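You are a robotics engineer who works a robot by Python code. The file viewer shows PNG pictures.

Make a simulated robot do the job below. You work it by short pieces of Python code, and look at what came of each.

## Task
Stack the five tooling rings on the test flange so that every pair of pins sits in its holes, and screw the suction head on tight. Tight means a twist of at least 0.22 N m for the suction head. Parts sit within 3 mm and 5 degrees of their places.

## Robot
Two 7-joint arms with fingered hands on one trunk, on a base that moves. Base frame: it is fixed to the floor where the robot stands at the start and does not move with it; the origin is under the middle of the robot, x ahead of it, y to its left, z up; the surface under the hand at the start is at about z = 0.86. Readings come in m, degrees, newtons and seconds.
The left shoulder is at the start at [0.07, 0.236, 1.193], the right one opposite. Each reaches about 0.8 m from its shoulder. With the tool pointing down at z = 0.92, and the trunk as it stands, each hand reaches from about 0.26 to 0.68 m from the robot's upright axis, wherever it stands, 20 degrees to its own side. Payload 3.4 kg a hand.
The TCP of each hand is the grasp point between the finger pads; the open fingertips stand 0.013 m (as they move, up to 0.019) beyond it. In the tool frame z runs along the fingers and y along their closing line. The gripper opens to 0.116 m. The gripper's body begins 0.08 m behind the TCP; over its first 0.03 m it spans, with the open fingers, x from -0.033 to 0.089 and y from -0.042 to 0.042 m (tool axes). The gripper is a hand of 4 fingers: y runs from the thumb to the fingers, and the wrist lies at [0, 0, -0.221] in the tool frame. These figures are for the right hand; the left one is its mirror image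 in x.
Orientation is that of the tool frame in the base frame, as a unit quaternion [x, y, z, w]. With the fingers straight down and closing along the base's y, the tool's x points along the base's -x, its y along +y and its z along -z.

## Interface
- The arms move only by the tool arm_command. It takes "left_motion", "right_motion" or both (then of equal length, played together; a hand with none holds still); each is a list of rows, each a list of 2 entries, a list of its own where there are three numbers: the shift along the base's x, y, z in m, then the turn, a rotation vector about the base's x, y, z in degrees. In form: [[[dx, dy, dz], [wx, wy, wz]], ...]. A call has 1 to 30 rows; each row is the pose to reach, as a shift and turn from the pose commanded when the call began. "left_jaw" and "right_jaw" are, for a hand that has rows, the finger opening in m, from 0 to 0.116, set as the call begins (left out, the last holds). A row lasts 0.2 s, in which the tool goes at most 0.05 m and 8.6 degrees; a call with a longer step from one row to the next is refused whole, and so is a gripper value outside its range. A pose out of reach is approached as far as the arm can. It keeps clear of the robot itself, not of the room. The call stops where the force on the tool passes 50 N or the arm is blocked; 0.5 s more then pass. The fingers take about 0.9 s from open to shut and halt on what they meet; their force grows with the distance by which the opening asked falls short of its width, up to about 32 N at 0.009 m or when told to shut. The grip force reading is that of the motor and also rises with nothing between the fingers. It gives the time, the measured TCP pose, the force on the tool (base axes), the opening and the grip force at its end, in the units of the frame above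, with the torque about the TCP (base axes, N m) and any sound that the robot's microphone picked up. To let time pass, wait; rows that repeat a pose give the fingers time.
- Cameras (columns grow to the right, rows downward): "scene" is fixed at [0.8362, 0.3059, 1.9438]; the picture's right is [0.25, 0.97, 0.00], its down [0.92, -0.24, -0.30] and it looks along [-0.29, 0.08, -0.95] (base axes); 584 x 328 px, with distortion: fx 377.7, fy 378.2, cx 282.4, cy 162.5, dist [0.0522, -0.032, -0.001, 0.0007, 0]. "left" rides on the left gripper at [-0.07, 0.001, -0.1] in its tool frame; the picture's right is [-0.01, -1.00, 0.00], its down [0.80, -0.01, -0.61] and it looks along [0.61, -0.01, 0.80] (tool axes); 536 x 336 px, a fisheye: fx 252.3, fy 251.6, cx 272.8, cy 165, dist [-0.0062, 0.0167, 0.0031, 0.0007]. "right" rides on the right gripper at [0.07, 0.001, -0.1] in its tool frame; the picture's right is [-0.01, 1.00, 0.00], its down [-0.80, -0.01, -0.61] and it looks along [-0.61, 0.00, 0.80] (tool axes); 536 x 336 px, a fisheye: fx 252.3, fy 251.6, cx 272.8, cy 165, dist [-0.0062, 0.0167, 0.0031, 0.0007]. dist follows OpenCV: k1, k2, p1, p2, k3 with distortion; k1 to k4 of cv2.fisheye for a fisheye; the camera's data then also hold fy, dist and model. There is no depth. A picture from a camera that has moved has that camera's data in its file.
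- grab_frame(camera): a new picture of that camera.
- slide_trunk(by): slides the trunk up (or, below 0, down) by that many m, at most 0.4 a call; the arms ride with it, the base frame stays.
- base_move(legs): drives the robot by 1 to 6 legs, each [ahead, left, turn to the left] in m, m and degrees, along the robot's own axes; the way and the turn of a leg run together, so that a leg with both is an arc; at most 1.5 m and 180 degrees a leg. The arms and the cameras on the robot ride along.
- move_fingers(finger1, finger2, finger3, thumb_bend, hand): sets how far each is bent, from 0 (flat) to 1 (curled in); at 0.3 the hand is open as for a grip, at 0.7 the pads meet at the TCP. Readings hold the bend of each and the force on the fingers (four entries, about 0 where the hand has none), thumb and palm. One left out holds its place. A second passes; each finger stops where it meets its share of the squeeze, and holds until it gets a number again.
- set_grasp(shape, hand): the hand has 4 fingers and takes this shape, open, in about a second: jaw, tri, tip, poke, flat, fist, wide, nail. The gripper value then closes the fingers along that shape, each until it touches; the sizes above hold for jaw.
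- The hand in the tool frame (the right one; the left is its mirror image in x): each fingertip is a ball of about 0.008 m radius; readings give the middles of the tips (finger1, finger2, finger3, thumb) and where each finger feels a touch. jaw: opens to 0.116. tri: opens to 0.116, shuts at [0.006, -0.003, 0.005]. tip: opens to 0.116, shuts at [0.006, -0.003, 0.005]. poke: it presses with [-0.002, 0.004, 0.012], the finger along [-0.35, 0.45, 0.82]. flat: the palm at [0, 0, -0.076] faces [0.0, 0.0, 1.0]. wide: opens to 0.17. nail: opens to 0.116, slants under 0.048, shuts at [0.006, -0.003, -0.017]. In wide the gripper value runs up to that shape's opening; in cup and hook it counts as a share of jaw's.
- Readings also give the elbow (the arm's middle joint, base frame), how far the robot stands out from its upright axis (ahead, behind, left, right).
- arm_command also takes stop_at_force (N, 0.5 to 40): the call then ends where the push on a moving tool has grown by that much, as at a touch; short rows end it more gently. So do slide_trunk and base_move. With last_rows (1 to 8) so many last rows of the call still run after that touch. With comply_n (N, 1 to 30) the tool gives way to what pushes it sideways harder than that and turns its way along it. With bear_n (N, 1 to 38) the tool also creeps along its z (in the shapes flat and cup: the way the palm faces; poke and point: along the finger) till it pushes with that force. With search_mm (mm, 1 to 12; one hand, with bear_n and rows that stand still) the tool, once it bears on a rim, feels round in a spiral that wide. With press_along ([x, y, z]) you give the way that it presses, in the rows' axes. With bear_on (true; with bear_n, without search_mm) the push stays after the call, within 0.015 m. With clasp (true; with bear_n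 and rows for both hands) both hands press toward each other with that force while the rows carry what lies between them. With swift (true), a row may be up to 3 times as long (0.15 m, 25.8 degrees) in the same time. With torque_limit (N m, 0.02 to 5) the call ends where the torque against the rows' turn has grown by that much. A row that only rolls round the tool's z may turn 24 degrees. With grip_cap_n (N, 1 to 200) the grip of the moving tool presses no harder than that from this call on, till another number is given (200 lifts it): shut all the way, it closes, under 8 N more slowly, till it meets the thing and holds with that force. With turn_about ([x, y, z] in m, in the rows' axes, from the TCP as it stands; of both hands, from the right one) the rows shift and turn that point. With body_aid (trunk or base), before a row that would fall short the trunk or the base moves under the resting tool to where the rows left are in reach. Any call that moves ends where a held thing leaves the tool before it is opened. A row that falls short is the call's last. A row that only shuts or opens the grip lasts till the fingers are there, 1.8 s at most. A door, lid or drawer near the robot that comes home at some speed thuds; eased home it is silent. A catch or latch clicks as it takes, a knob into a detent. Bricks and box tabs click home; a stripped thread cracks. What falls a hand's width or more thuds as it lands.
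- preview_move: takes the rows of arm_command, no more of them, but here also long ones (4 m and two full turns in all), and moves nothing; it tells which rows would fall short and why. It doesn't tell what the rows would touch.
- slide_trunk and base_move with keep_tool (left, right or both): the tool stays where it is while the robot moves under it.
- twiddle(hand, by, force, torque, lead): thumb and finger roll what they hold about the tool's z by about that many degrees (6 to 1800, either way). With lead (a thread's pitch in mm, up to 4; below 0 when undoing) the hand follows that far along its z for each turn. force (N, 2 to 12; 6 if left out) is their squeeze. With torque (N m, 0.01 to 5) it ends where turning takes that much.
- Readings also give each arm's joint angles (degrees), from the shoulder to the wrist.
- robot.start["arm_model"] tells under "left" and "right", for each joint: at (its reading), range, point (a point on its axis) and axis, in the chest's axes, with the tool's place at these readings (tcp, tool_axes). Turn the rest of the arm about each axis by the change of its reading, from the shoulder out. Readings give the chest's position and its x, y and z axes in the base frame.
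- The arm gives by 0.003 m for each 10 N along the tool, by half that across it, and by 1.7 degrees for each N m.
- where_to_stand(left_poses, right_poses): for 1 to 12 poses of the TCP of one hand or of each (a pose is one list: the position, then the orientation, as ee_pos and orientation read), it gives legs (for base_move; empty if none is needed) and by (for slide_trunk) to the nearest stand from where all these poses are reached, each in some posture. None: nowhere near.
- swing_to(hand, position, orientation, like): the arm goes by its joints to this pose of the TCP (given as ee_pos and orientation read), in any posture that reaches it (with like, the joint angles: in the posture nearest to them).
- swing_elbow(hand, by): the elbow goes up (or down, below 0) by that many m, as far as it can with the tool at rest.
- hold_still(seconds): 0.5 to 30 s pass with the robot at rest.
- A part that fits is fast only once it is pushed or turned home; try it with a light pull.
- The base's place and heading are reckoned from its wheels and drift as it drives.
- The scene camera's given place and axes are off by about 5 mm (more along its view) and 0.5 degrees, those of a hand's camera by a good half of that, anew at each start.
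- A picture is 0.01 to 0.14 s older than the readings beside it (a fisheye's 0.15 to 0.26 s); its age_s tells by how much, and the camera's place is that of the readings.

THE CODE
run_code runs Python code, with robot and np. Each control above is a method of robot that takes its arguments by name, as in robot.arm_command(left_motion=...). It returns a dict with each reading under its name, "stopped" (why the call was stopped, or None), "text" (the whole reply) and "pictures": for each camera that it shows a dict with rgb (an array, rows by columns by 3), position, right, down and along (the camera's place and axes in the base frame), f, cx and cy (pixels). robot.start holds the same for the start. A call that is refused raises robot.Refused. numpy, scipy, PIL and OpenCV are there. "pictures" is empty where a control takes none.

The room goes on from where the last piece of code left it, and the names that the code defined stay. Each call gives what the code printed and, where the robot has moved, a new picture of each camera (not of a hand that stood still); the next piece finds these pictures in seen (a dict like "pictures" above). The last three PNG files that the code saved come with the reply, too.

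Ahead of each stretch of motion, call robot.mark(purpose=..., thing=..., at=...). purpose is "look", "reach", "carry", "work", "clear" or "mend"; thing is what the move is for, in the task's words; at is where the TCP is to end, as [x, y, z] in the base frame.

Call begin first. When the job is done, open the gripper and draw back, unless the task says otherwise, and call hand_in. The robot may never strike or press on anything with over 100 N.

Request:
begin()

```text
The code runs in /workdir/runs/start0.
t: 0.0
left_ee_pos: [0.3032, 0.2792, 1.2948]
left_orientation: [0.0, 1.0, -0.001, -0.002]
left_force: [-0.4, -0.1, -0.3]
left_wrist_torque: [-0.03, -0.02, -0.02]
left_width: 0.116
left_grip_force: 0.0
left_shape: jaw
left_bend: [0.3, 0.3, 0.3, 0.3]
left_finger forces: [0.1, 0.0, 0.1, 0.1, 0.0, 0.1]
left_fingertips: [[-0.0185, 0.0659, 0.0048], [0.0193, 0.0666, 0.0041], [0.019, -0.0656, 0.0051], [-0.0189, -0.0656, 0.0053]]
left_joint angles: [6.2, 130.9, 36.9, 104.2, -35.1, 111.2, -52.6]
left_elbow: [0.0761, 0.4303, 1.3861]
right_ee_pos: [0.4701, 0.0159, 1.2583]
right_orientation: [0.0, 1.0, -0.001, 0.0]
right_force: [-0.9, -0.6, 0.0]
right_wrist_torque: [-0.02, -0.01, 0.01]
right_width: 0.1158
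right_grip_force: 0.1
right_shape: jaw
right_bend: [0.3, 0.3, 0.3, 0.3]
right_finger forces: [0.0, 0.0, 0.0, 0.0, 0.0, 0.0]
right_fingertips: [[0.019, 0.066, 0.0042], [-0.0192, 0.0657, 0.0053], [-0.0192, -0.0662, 0.0049], [0.0187, -0.0657, 0.0048]]
right_joint angles: [122.2, -2.4, -82.4, 47.6, 111.5, -115.2, -33.0]
right_elbow: [0.2962, -0.1961, 1.3439]
trunk travel left (down, up): [-0.7, 0.24]
robot x, y, heading: [0.003, -0.0019, 0.0]
stands out: [0.52, 0.263, 0.511, 0.289]
chest position: [0.0023, 0.0015, 1.1935]
chest axes: [[1.0, 0.0, -0.0021], [0.0, 1.0, -0.0013], [0.0021, 0.0013, 1.0]]
at 0 s; pictures: scene, right, left
```

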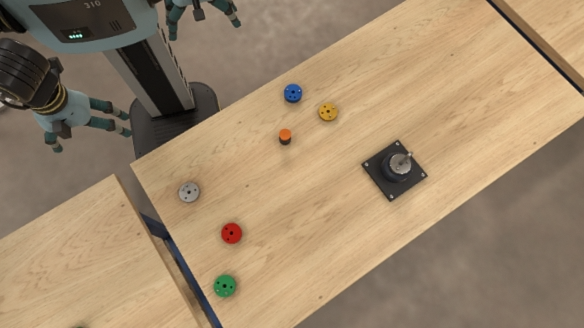

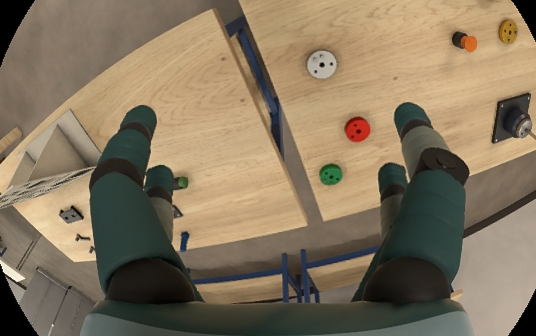

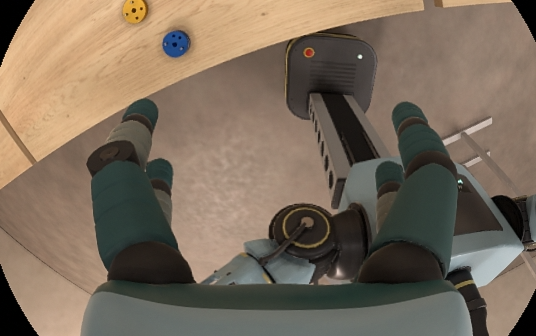

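```python
import cv2, os
from PIL import Image
print(robot.start.keys())
P=robot.start['pictures']
for k,v in P.items():
    print(k,{a:(b if a!='rgb' else b.shape) for a,b in v.items()})
print(robot.start['arm_model'])
print(robot.start['text'])
def up(img,box,s,name):
    x0,y0,x1,y1=box
    im=cv2.resize(img[y0:y1,x0:x1],None,fx=s,fy=s,interpolation=cv2.INTER_CUBIC)
    Image.fromarray(im).save(name)
up(P['scene']['rgb'],(160,60,450,320),4,'a.png')
up(P['scene']['rgb'],(350,125,440,215),10,'b.png')
up(P['right']['rgb'],(290,0,536,200),5,'c.png')
print([m for m in dir(robot) if not m.startswith('_')])
```

```text
dict_keys(['stopped', 'text', 't', 'left_ee_pos', 'left_orientation', 'left_force', 'left_wrist_torque', 'left_width', 'left_grip_force', 'left_shape', 'left_bend', 'left_finger forces', 'left_fingertips', 'left_joint angles', 'left_elbow', 'right_ee_pos', 'right_orientation', 'right_force', 'right_wrist_torque', 'right_width', 'right_grip_force', 'right_shape', 'right_bend', 'right_finger forces', 'right_fingertips', 'right_joint angles', 'right_elbow', 'trunk travel left (down, up)', 'robot x, y, heading', 'stands out', 'chest position', 'chest axes', 'pictures', 'arm_model'])
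scene {'position': array([0.8362, 0.3059, 1.9438]), 'right': array([0.2527, 0.9675, 0.    ]), 'down': array([ 0.9223, -0.2409, -0.3021]), 'along': array([-0.2923,  0.0764, -0.9533]), 'f': 377.7, 'cx': 282.4, 'cy': 162.5, 'fy': 378.2, 'dist': array([ 0.0522, -0.032 , -0.001 ,  0.0007,  0.    ]), 'model': 'radial', 'age_s': 0.063, 'rgb': (328, 584, 3)}
right {'position': array([0.4016, 0.0193, 1.3593]), 'right': array([ 9.9e-03,  1.0e+00, -5.0e-04]), 'down': array([ 0.7947, -0.0076,  0.607 ]), 'along': array([ 0.607 , -0.0064, -0.7947]), 'f': 252.3, 'cx': 272.8, 'cy': 165.0, 'fy': 251.6, 'dist': array([-0.0062,  0.0167,  0.0031,  0.0007]), 'model': 'fisheye', 'age_s': 0.179, 'rgb': (336, 536, 3)}
left {'position': array([0.3733, 0.2797, 1.3949]), 'right': array([ 0.0092, -1.    ,  0.0011]), 'down': array([-0.7956, -0.0067,  0.6058]), 'along': array([-0.6058, -0.0066, -0.7956]), 'f': 252.3, 'cx': 272.8, 'cy': 165.0, 'fy': 251.6, 'dist': array([-0.0062,  0.0167,  0.0031,  0.0007]), 'model': 'fisheye', 'age_s': 0.161, 'rgb': (336, 536, 3)}
{'left': {'at': [6.25, 130.85, 36.93, 104.19, -35.15, 111.24, -52.58], 'range': [[-66.0, 170.0], [-23.0, 147.0], [-147.0, 147.0], [2.0, 144.0], [-164.0, 164.0], [-115.0, 115.0], [-172.0, 172.0]], 'point': [[0.0674, 0.1677, 0.0004], [0.0674, 0.2346, 0.0005], [0.0615, 0.2966, 0.0539], [0.0689, 0.43, 0.1941], [0.1439, 0.3931, 0.2513], [0.2964, 0.2761, 0.3264], [0.2966, 0.2762, 0.2714]], 'axis': [[0.0, -1.0, -0.0013], [0.9938, -0.0001, 0.111], [0.0726, -0.7556, -0.651], [0.6643, 0.5235, -0.5336], [-0.7391, 0.5669, -0.3639], [0.6076, 0.7942, 0.0032], [-0.0034, -0.0015, 1.0]], 'slides': [False, False, False, False, False, False, False], 'tcp': [0.2972, 0.2765, 0.105], 'tool_axes': [[-1.0, -0.0001, -0.0034], [-0.0001, 1.0, 0.0015], [0.0034, 0.0015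, -1.0]]}, 'right': {'at': [122.2, -2.36, -82.37, 47.61, 111.47, -115.16, -32.99], 'range': [[-66.0, 170.0], [-23.0, 147.0], [-147.0, 147.0], [2.0, 144.0], [-164.0, 164.0], [-115.0, 115.0], [-172.0, 172.0]], 'point': [[0.0674, -0.1707, 0.0], [0.0674, -0.2376, -0.0001], [0.1367, -0.2343, 0.0438], [0.2953, -0.1981, 0.1487], [0.363, -0.1427, 0.1998], [0.4644, 0.0138, 0.2881], [0.4646, 0.0139, 0.2331]], 'axis': [[0.0, -1.0, -0.0013], [0.5347, 0.0011, -0.8451], [0.8443, 0.0405, 0.5343], [-0.5253, -0.1337, 0.8403], [0.4914, 0.7586, 0.4279], [0.8388, -0.5445, 0.0021], [0.0034, 0.0014, -1.0]], 'slides': [False, False, False, False, False, False, False], 'tcp': [0.4652, 0.0141, 0.0667], 'tool_axes': [[-1.0, 0.0, -0.0034], [0.0, 1.0, 0.0014], [0.0034, 0.0014, -1.0]]}}
t: 0.0
left_ee_pos: [0.3032, 0.2792, 1.2948]
left_orientation: [0.0, 1.0, -0.001, -0.002]
left_force: [-0.4, -0.1, -0.3]
left_wrist_torque: [-0.03, -0.02, -0.02]
left_width: 0.116
left_grip_force: 0.0
left_shape: jaw
left_bend: [0.3, 0.3, 0.3, 0.3]
left_finger forces: [0.1, 0.0, 0.1, 0.1, 0.0, 0.1]
left_fingertips: [[-0.0185, 0.0659, 0.0048], [0.0193, 0.0666, 0.0041], [0.019, -0.0656, 0.0051], [-0.0189, -0.0656, 0.0053]]
left_joint angles: [6.2, 130.9, 36.9, 104.2, -35.1, 111.2, -52.6]
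left_elbow: [0.0761, 0.4303, 1.3861]
right_ee_pos: [0.4701, 0.0159, 1.2583]
right_orientation: [0.0, 1.0, -0.001, 0.0]
right_force: [-0.9, -0.6, 0.0]
right_wrist_torque: [-0.02, -0.01, 0.01]
right_width: 0.1158
right_grip_force: 0.1
right_shape: jaw
right_bend: [0.3, 0.3, 0.3, 0.3]
right_finger forces: [0.0, 0.0, 0.0, 0.0, 0.0, 0.0]
right_fingertips: [[0.019, 0.066, 0.0042], [-0.0192, 0.0657, 0.0053], [-0.0192, -0.0662, 0.0049], [0.0187, -0.0657, 0.0048]]
right_joint angles: [122.2, -2.4, -82.4, 47.6, 111.5, -115.2, -33.0]
right_elbow: [0.2962, -0.1961, 1.3439]
trunk travel left (down, up): [-0.7, 0.24]
robot x, y, heading: [0.003, -0.0019, 0.0]
stands out: [0.52, 0.263, 0.511, 0.289]
chest position: [0.0023, 0.0015, 1.1935]
chest axes: [[1.0, 0.0, -0.0021], [0.0, 1.0, -0.0013], [0.0021, 0.0013, 1.0]]
['Refused', 'start']
at 0 s; pictures: a.png, b.png, c.png
```

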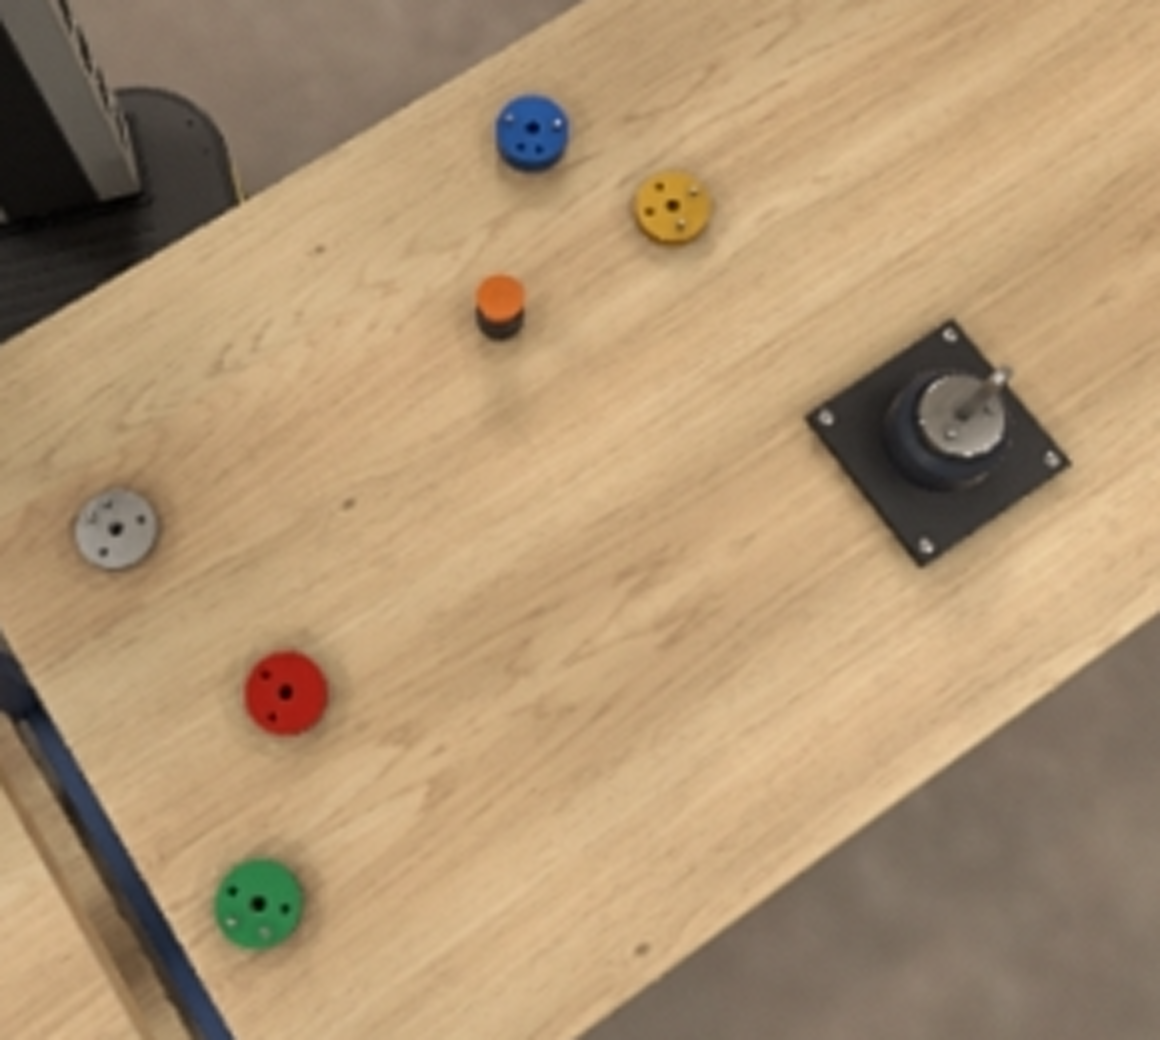

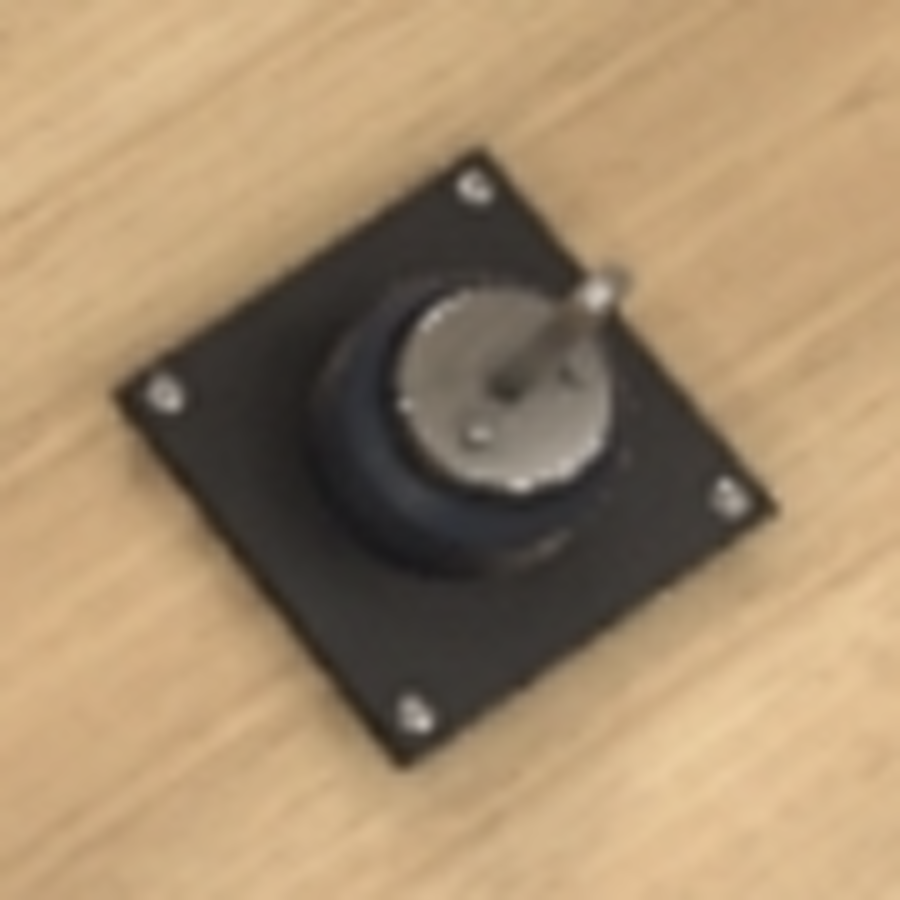

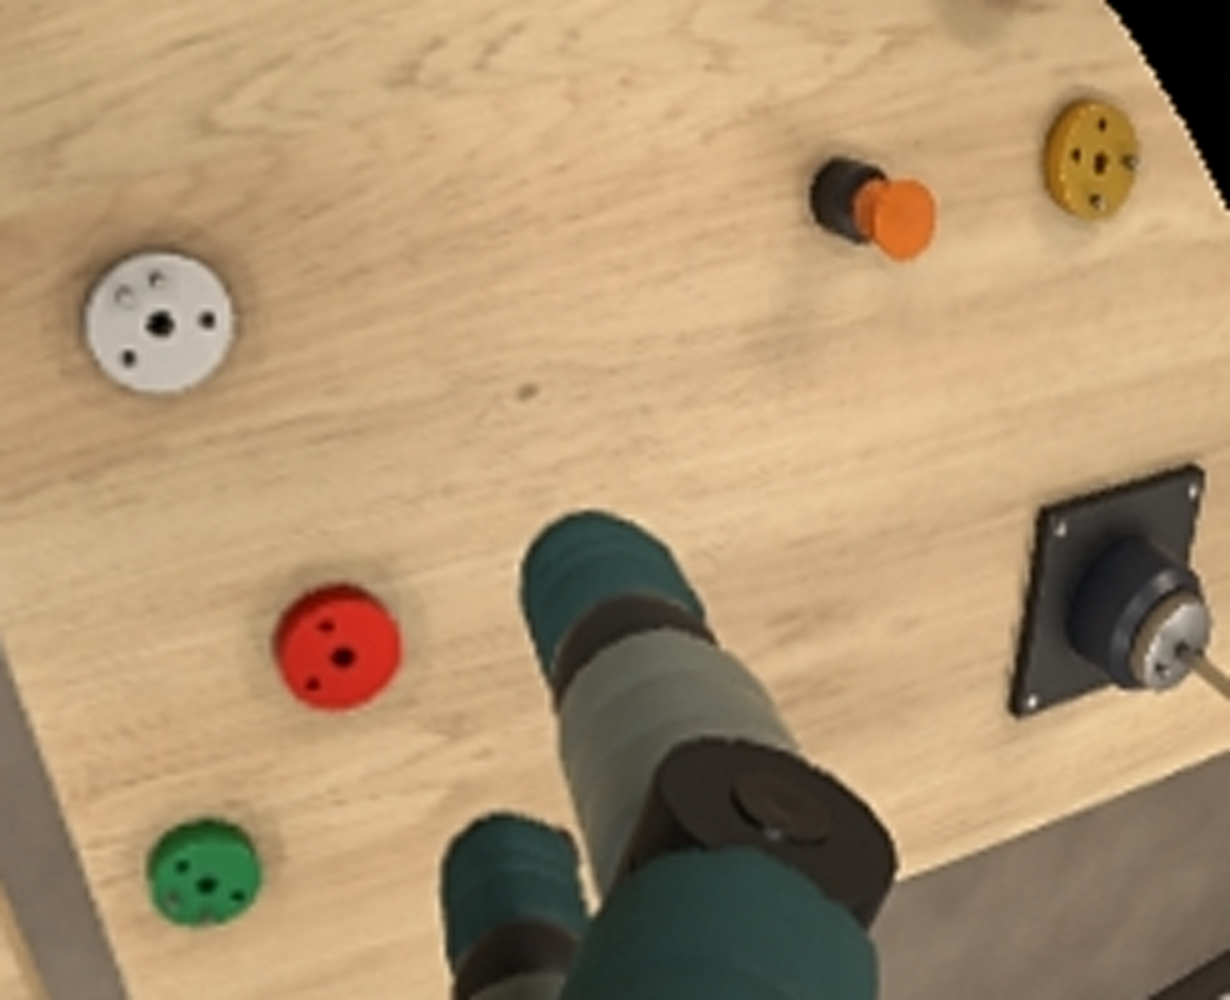

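```python
from scipy.spatial.transform import Rotation as Rot
from scipy.optimize import least_squares
np.set_printoptions(precision=4,suppress=True,linewidth=150)
def camR(c):
    R=np.stack([c['right'],c['down'],c['along']],1).astype(float)
    u,s,vt=np.linalg.svd(R); return u@vt
def Kof(c): return np.array([[c['f'],0,c['cx']],[0,c.get('fy',c['f']),c['cy']],[0,0,1.]])
def ray(c,uv):
    uv=np.array(uv,float).reshape(-1,1,2)
    if c['model']=='fisheye':
        x=(uv[:,0,0]-c['cx'])/c['f']; y=(uv[:,0,1]-c['cy'])/c['fy']
        td=np.hypot(x,y); t=td.copy(); k=c['dist']
        for i in range(20):
            f=t*(1+k[0]*t**2+k[1]*t**4+k[2]*t**6+k[3]*t**8)-td
            df=1+3*k[0]*t**2+5*k[1]*t**4+7*k[2]*t**6+9*k[3]*t**8
            t-=f/df
        s=np.sin(t)/np.maximum(td,1e-9)
        d=np.stack([x*s,y*s,np.cos(t)],1)
    else:
        n=cv2.undistortPoints(uv,Kof(c),np.array(c['dist'],float))[:,0]
        d=np.c_[n,np.ones(len(n))]
        d/=np.linalg.norm(d,axis=1)[:,None]
    return d@camR(c).T
def proj(c,X):
    X=np.array(X,float).reshape(-1,3)
    p=(X-c['position'])@camR(c)
    if c['model']=='fisheye':
        r=np.hypot(p[:,0],p[:,1]); t=np.arctan2(r,p[:,2]); k=c['dist']
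        td=t*(1+k[0]*t**2+k[1]*t**4+k[2]*t**6+k[3]*t**8)
        s=td/np.maximum(r,1e-12)
        return np.stack([c['cx']+c['f']*p[:,0]*s,c['cy']+c['fy']*p[:,1]*s],1)
    o,_=cv2.projectPoints(p,np.zeros(3),np.zeros(3),Kof(c),np.array(c['dist'],float))
    return o[:,0]
def onz(c,uv,z):
    d=ray(c,uv); t=(z-c['position'][2])/d[:,2]
    return c['position']+d*t[:,None]
def tri(obs):
    A=np.zeros((3,3));b=np.zeros(3)
    for c,uv in obs:
        d=ray(c,uv)[0]; M=np.eye(3)-np.outer(d,d); A+=M; b+=M@c['position']
    X=np.linalg.solve(A,b)
    return X,[proj(c,X)[0]-np.array(uv) for c,uv in obs]
def ortho(c,ctr,z,half,n=400):
    # top view: picture right = -y, up = +x
    g=np.linspace(-half,half,n)
    U,V=np.meshgrid(g,g)
    X=np.stack([ctr[0]-V,ctr[1]-U,np.full_like(U,z)],-1).reshape(-1,3)
    uv=proj(c,X).reshape(n,n,2).astype(np.float32)
    return cv2.remap(c['rgb'],uv[...,0],uv[...,1],cv2.INTER_CUBIC)
S0,R0,L0=P['scene'],P['right'],P['left']
def sa(x,y): return (160+(x+.5)/4-.5,60+(y+.5)/4-.5)
def sc(x,y): return (290+(x+.5)/5-.5,(y+.5)/5-.5)
def sb(x,y): return (350+(x+.5)/10-.5,125+(y+.5)/10-.5)
ob={'white':[(S0,sa(116,528)),(R0,sc(160,323))],
'red':[(S0,sa(286,692)),(R0,sc(343,656))],
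'green':[(S0,sa(258,904)),(R0,sc(207,886))],
'yellow':[(S0,sa(673,205)),(R0,sc(1101,162)),(L0,(134.5,10.5))],
'blue':[(S0,sa(533,127)),(L0,(175.5,43.5))],
'head':[(S0,sa(500,297)),(R0,sc(905,219))],
'flange':[(S0,sb(505,390)),(R0,sc(1182,651))],
'b1':[(S0,sb(165,395)),(R0,sc(1061,528))],
'b2':[(S0,sb(474,187)),(R0,sc(1193,491))],
'b3':[(S0,sb(415,713)),(R0,sc(1031,702))],
}
pos={}
for k,o in ob.items():
    X,e=tri(o); pos[k]=X; print(k,X,np.round(e,2).tolist())
rows=[]
for c in (S0,R0,L0):
    rows.append(np.hstack([ortho(c,pos[k],pos[k][2],0.04,260) for k in ['white','red','green','yellow','blue','flange']]))
Image.fromarray(np.vstack(rows)).save('a.png')
Image.fromarray(ortho(S0,(0.55,0.3),0.86,0.6,1000)).save('b.png')
up(L0['rgb'],(110,0,210,70),10,'c.png')
```

```text
white [0.5249 0.11   0.879 ] [[0.67, -0.71], [-1.19, 0.71]]
red [0.6709 0.2044 0.8853] [[0.81, -0.9], [-1.25, 0.68]]
green [0.8024 0.1576 0.887 ] [[0.9, -0.79], [-1.08, 0.51]]
yellow [0.3817 0.5674 0.8846] [[-0.48, -1.28], [-2.03, 1.3], [-1.6, 0.7]]
blue [0.2968 0.4793 0.8863] [[-0.38, 0.46], [-0.7, 0.54]]
head [0.4338 0.4189 0.9169] [[0.38, -1.55], [-1.6, 1.33]]
flange [0.6089 0.7036 0.9426] [[0.58, -2.16], [-1.78, 1.08]]
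b1 [0.5724 0.6308 0.8814] [[0.51, -1.77], [-1.53, 1.02]]
b2 [0.5344 0.7388 0.8838] [[0.39, -1.76], [-1.43, 0.96]]
b3 [0.6818 0.6687 0.8827] [[0.56, -1.57], [-1.28, 0.76]]
at 0 s; pictures: a.png, b.png, c.png
```

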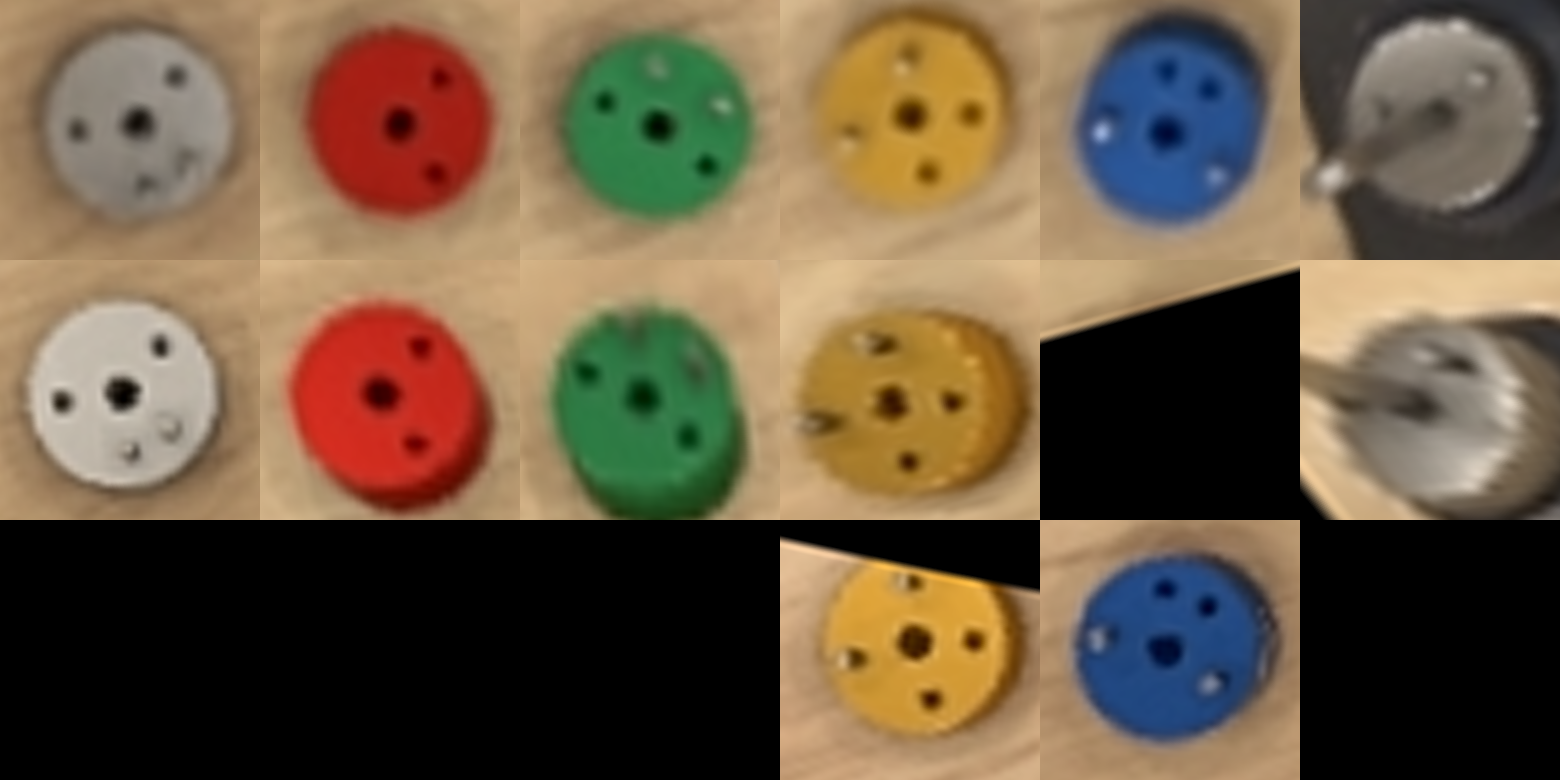

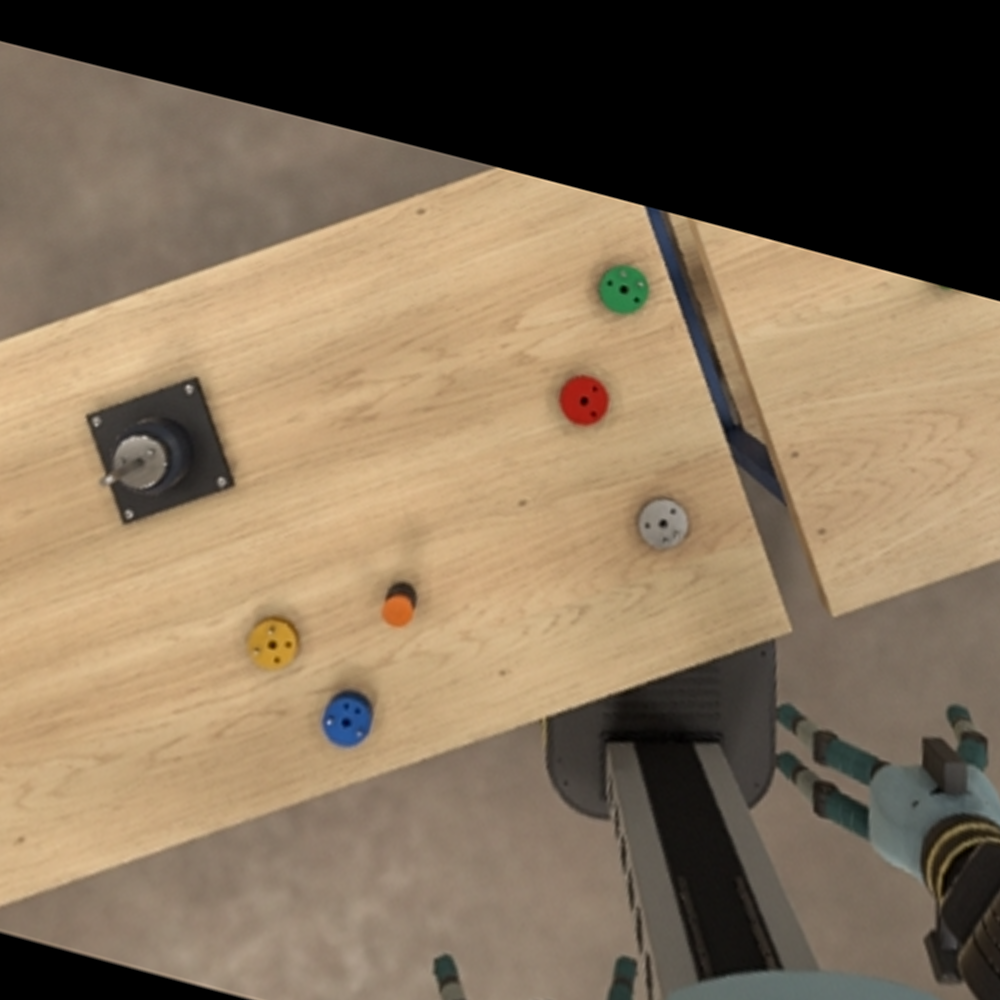

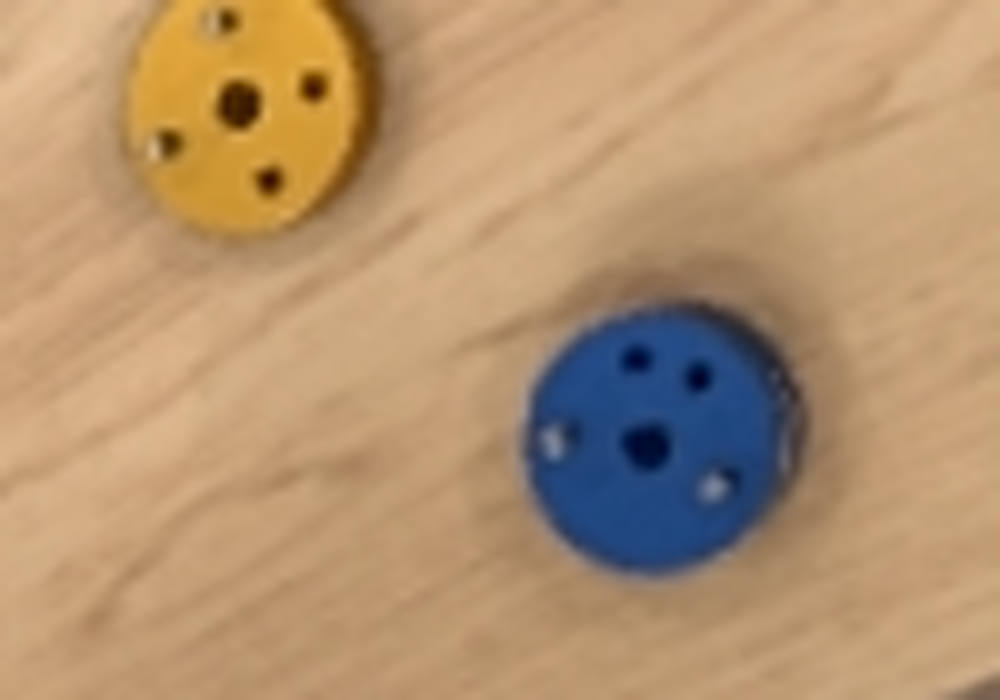

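```python
# stud height
fl=pos['flange']
for h in (0.06,0.07,0.08,0.09,0.1):
    print(h,proj(S0,[fl+[0,0,h]])[0]-proj(S0,[fl])[0], np.array(sb(598,290))-sb(505,390))
up(R0['rgb'],(150,0,450,336),4,'a.png')
up(L0['rgb'],(200,0,536,290),4,'b.png')
up(S0['rgb'],(0,0,290,328),4,'c.png')
```

```text
0.06 [ 6.8803 -7.0036] [  9.3 -10. ]
0.07 [ 8.1063 -8.2509] [  9.3 -10. ]
0.08 [ 9.3568 -9.523 ] [  9.3 -10. ]
0.09 [ 10.6324 -10.8205] [  9.3 -10. ]
0.1 [ 11.9341 -12.1443] [  9.3 -10. ]
at 0 s; pictures: a.png, b.png, c.png
```

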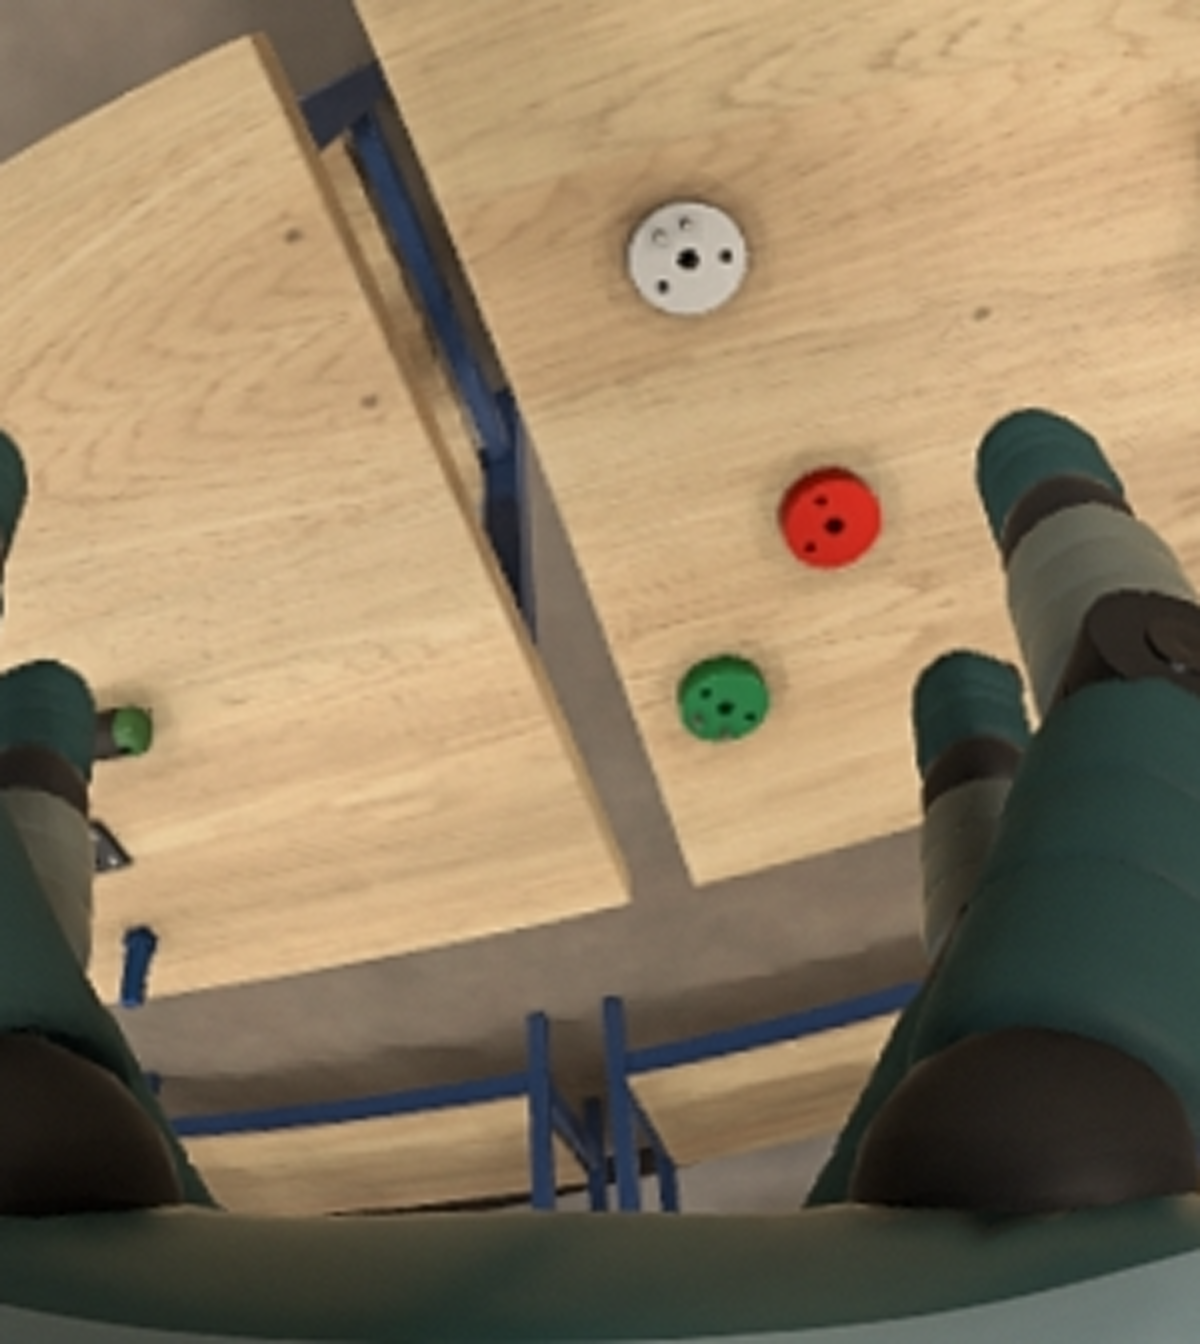

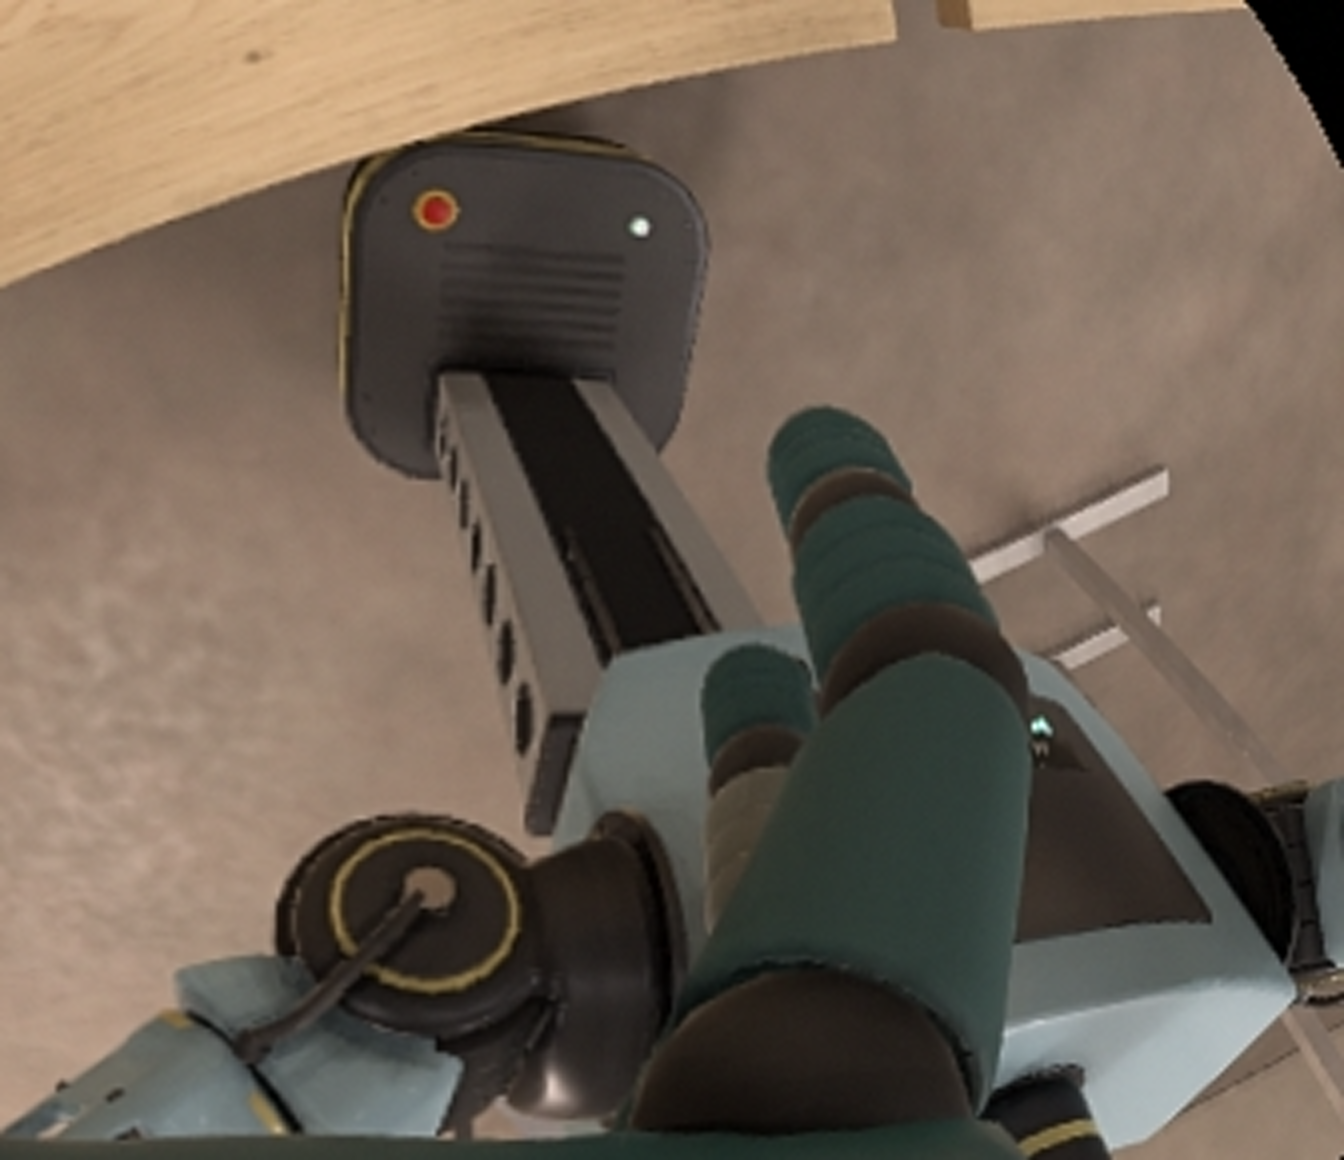

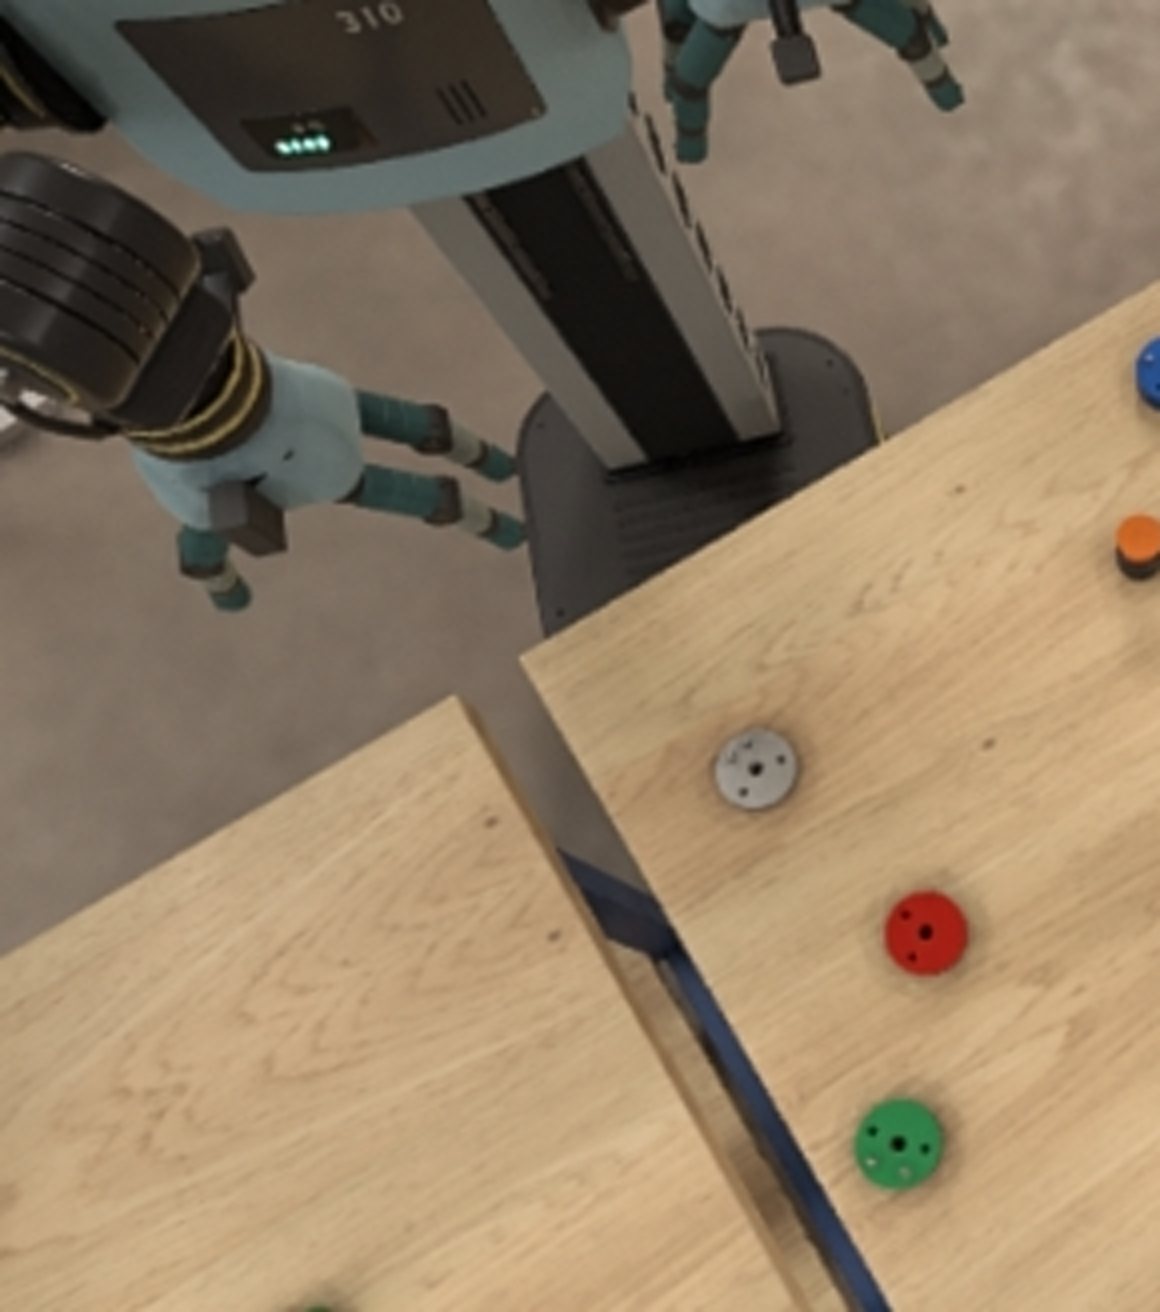

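```python
def f4(x,y,x0=0,y0=0): return (x0+(x+.5)/4-.5,y0+(y+.5)/4-.5)
th=np.radians(19.2); U=np.array([np.cos(th),np.sin(th),0]); V=np.array([-np.sin(th),np.cos(th),0])
def uv(X): return np.array([X@U,X@V,X[2]])
X,e=tri([(S0,f4(657,960)),(R0,f4(347,137,150))]); print('leg/rail',X,uv(X),e)
X,e=tri([(S0,f4(520,658)),(L0,f4(896,40,200))]); print('table corner',X,uv(X),e)
X,e=tri([(S0,f4(452,695)),(L0,f4(972,30,200)),(R0,f4(250,35,150))]); print('nb corner',X,uv(X),e)
X,e=tri([(S0,f4(780,433)),(L0,f4(441,375,200))]); print('column foot L',X,e)
X,e=tri([(S0,f4(609,472)),(L0,f4(610,380,200))]); print('column foot R',X,e)
zb=X[2]
for p in [(540,130),(340,300),(708,250),(420,477),(360,170),(680,175)]:
    print(p,onz(L0,f4(*p,200),zb-0.03)[0])
# far leg
for z in (0.1,0.15,0.2,0.25): print(z,uv(onz(R0,f4(490,450,150),z)[0]),uv(onz(R0,f4(347,137,150),z)[0]))
for p in [(0,292),(300,180),(600,95),(896,40)]: print('edge',uv(onz(L0,f4(*p,200),0.866)[0]))
for k in pos: print(k,uv(pos[k]))
X,e=tri([(S0,f4(305,145)),(L0,f4(1042,727,200))]); print('chest led',X,e)
```

```text
leg/rail [ 0.5372 -0.1341  0.303 ] [ 0.4632 -0.3033  0.303 ] [array([ 0.8535, -0.5616]), array([-0.8936,  0.43  ])]
table corner [ 0.3968 -0.0472  0.8667] [ 0.3592 -0.1751  0.8667] [array([0.1899, 0.0753]), array([0.1988, 0.1672])]
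nb corner [ 0.4126 -0.0957  0.8686] [ 0.3582 -0.2261  0.8686] [array([ 1.0081, -0.4087]), array([0.0385, 0.8939]), array([-1.163 ,  1.5545])]
column foot L [-0.055   0.0978  0.2665] [array([0.0625, 0.0056]), array([0.0586, 0.0203])]
column foot R [-0.0385 -0.1021  0.2976] [array([0.0909, 0.0408]), array([0.0699, 0.0598])]
(540, 130) [0.2485 0.0073 0.2676]
(340, 300) [0.036  0.2212 0.2676]
(708, 250) [ 0.1279 -0.2115  0.2676]
(420, 477) [-0.1929  0.1139  0.2676]
(360, 170) [0.1903 0.2034 0.2676]
(680, 175) [ 0.2143 -0.1625  0.2676]
0.1 [ 0.9451 -0.3195  0.1   ] [ 0.4777 -0.3349  0.1   ]
0.15 [ 0.9229 -0.3113  0.15  ] [ 0.4741 -0.3261  0.15  ]
0.2 [ 0.9007 -0.3032  0.2   ] [ 0.4704 -0.3173  0.2   ]
0.25 [ 0.8784 -0.295   0.25  ] [ 0.4668 -0.3085  0.25  ]
edge [0.3552 0.3397 0.866 ]
edge [0.356  0.1667 0.866 ]
edge [0.3582 0.004  0.866 ]
edge [ 0.3595 -0.1751  0.866 ]
white [ 0.5319 -0.0688  0.879 ]
red [ 0.7008 -0.0276  0.8853]
green [ 0.8096 -0.1151  0.887 ]
yellow [0.5471 0.4103 0.8846]
blue [0.4379 0.355  0.8863]
head [0.5474 0.2529 0.9169]
flange [0.8064 0.4642 0.9426]
b1 [0.748  0.4074 0.8814]
b2 [0.7476 0.522  0.8838]
b3 [0.8638 0.4073 0.8827]
chest led [ 0.1447 -0.0393  1.1372] [array([0.0183, 0.049 ]), array([-0.0014,  0.0679])]
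at 0 s; pictures: none, as the robot has not moved
```

```python
def Rdown(yaw):  # yaw 0: tool x along -x, y along +y
    return Rot.from_euler('z',yaw,degrees=True)*Rot.from_quat([0,1,0,0])
def pose(p,yaw): return [float(a) for a in p]+[float(a) for a in Rdown(yaw).as_quat()]
F=pos['flange']
pl=[pose([F[0],F[1],0.95],40),pose([F[0],F[1],1.06],40)]
def g(k,yaw=0,z=0.88): return pose([pos[k][0],pos[k][1],z],yaw)
for name,kw in [('flange R',dict(right_poses=pl)),('flange L',dict(left_poses=pl)),
   ('all R',dict(right_poses=pl+[g(k) for k in ['white','red','green','yellow','blue','head']])),
   ('all L',dict(left_poses=pl+[g(k) for k in ['white','red','green','yellow','blue','head']])),
   ('both',dict(left_poses=pl+[g(k) for k in ['yellow','blue','head']],right_poses=pl+[g(k) for k in ['white','red','green']])),
   ('green R',dict(right_poses=[g('green')])),('green L',dict(left_poses=[g('green')]))]:
    try:
        r=robot.where_to_stand(**kw); print(name,r['text'])
    except Exception as e: print(name,'ERR',e)
```

```text
flange R legs: [[-0.075, 0.525, 0.0], [0.0, 0.0, 90.0]]
by: 0.0
flange L legs: [[0.0, 0.3, 0.0], [0.0, 0.0, -30.0]]
by: 0.0
all R legs: None
by: None
all L legs: None
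by: None
both legs: None
by: None
green R legs: [[0.15, -0.075, 0.0], [0.0, 0.0, 90.0]]
by: 0.0
green L legs: [[0.15, -0.075, 0.0], [0.0, 0.0, -30.0]]
by: -0.1
at 0 s; pictures: scene
```

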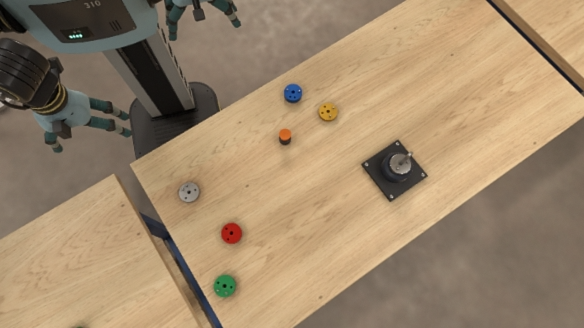

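```python
for p in [(1165,480),(975,570),(1155,610)]: print('floor thing',onz(L0,f4(*p,200),0.02)[0])
AM=robot.start['arm_model']['right']
def fk(q,AM=AM):
    R=np.eye(3);t=np.zeros(3);pts=[]
    for i in range(7):
        a=np.array(AM['axis'][i]);a/=np.linalg.norm(a);p=np.array(AM['point'][i])
        pts.append(R@p+t)
        Ri=Rot.from_rotvec(a*np.radians(q[i]-AM['at'][i])).as_matrix()
        t=t+R@(p-Ri@p);R=R@Ri
    return R@np.array(AM['tcp'])+t,R@np.array(AM['tool_axes']).T,np.array(pts)
print(fk(AM['at']))
def stand_from_shoulder(su,sv,thd):
    t=np.radians(thd)
    cu=su-(0.07*np.cos(t)+0.236*np.sin(t)); cv=sv-(0.07*np.sin(t)-0.236*np.cos(t))
    c=cu*U+cv*V
    return c[0],c[1],thd+19.2,cu,cv
def torobot(X,st):
    R=Rot.from_euler('z',-st[2],degrees=True).as_matrix()
    return R@(np.array(X)-[st[0],st[1],0])
p0=np.array(robot.start['right_ee_pos'])
def prev(st,seq,yaws=None):
    rows=[]
    for i,(k,z) in enumerate(seq):
        X=torobot([pos[k][0],pos[k][1],z],st)
        rows.append([[float(a) for a in X-p0],[0,0,float(yaws[i]) if yaws else 0.]])
    return robot.preview_move(right_motion=rows)
def pick(k): return [(k,0.97),(k,0.88),(k,0.97),('flange',1.07),('flange',0.96),('flange',1.07)]
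for thd,su,sv in [(50,0.345,0.19),(60,0.36,0.19),(71,0.36,0.19)]:
    st=stand_from_shoulder(su,sv,thd); print('STAND',np.round(st,3))
    for k in ['white','blue','green','yellow','red','head','flange']:
        X=torobot(pos[k],st); print('  ',k,X,round(np.hypot(X[0]-0.07,X[1]+0.236),3))
    r=prev(st,pick('white')+pick('blue')+pick('green')[:3]); print(r['text'])
```

```text
floor thing [-0.2091 -1.4434  0.02  ]
floor thing [-0.4456 -1.0143  0.02  ]
floor thing [-0.5168 -1.6042  0.02  ]
(array([0.4652, 0.0141, 0.0667]), array([[-1.    ,  0.    ,  0.0034],
       [ 0.    ,  1.    ,  0.0014],
       [-0.0034,  0.0014, -1.    ]]), array([[ 0.0674, -0.1707,  0.    ],
       [ 0.0674, -0.2376, -0.0001],
       [ 0.1367, -0.2343,  0.0438],
       [ 0.2953, -0.1981,  0.1487],
       [ 0.363 , -0.1427,  0.1998],
       [ 0.4644,  0.0138,  0.2881],
       [ 0.4646,  0.0139,  0.2331]]))
STAND [ 0.018  0.311 69.2    0.119  0.288]
   white [-0.0081 -0.5455  0.879 ] 0.319
   blue [ 0.2561 -0.2011  0.8863] 0.189
   green [ 0.1349 -0.788   0.887 ] 0.556
   yellow [ 0.3687 -0.2492  0.8846] 0.299
   red [ 0.132  -0.6484  0.8853] 0.417
   head [ 0.2483 -0.3506  0.9169] 0.212
   flange [ 0.5766 -0.4132  0.9426] 0.537
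right hand would fall short: row 1, 2, 3, 4, 7, 8, 9, 10 (row 1: joint 4 at its end (1 is at the shoulder); short by 0.426 m and 0.0 degrees; another posture of the arm reaches the last pose; with body_aid the robot looks for a place from which the rows are in reach)
right fingertips at the last pose, as now bent (base frame): [[0.115, -0.722, 0.965], [0.153, -0.722, 0.965], [0.153, -0.854, 0.965], [0.115, -0.854, 0.965]]
STAND [ 0.033  0.273 79.2    0.121  0.247]
   white [-0.0681 -0.5143  0.879 ] 0.311
   blue [ 0.2519 -0.221   0.8863] 0.182
   green [ 0.0306 -0.7779  0.887 ] 0.543
   yellow [ 0.3544 -0.2878  0.8846] 0.289
   red [ 0.052  -0.6399  0.8853] 0.404
   head [ 0.2182 -0.3669  0.9169] 0.198
   flange [ 0.5307 -0.4855  0.9426] 0.524
right hand would fall short: row 1, 2, 3, 4, 7, 8, 9, 10 (row 1: joint 4 at its end (1 is at the shoulder); short by 0.461 m and 0.0 degrees; another posture of the arm reaches the last pose; with body_aid the robot looks for a place from which the rows are in reach)
right fingertips at the last pose, as now bent (base frame): [[0.011, -0.712, 0.965], [0.049, -0.712, 0.965], [0.049, -0.844, 0.965], [0.011, -0.844, 0.965]]
STAND [ 0.042  0.227 90.2    0.114  0.201]
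   white [-0.1187 -0.4828  0.879 ] 0.311
   blue [ 0.2514 -0.256   0.8863] 0.182
   green [-0.0721 -0.7604  0.887 ] 0.543
   yellow [ 0.3392 -0.3412  0.8846] 0.289
   red [-0.0248 -0.6291  0.8853] 0.404
   head [ 0.1905 -0.3927  0.9169] 0.198
   flange [ 0.4746 -0.5688  0.9426] 0.524
right hand would fall short: row 1, 2, 3, 4, 7, 8, 9, 10 (row 1: joint 4 at its end (1 is at the shoulder); short by 0.485 m and 0.0 degrees; another posture of the arm reaches the last pose; with body_aid the robot looks for a place from which the rows are in reach)
right fingertips at the last pose, as now bent (base frame): [[-0.092, -0.694, 0.965], [-0.054, -0.694, 0.965], [-0.054, -0.826, 0.965], [-0.092, -0.826, 0.965]]
at 0 s; pictures: scene
```

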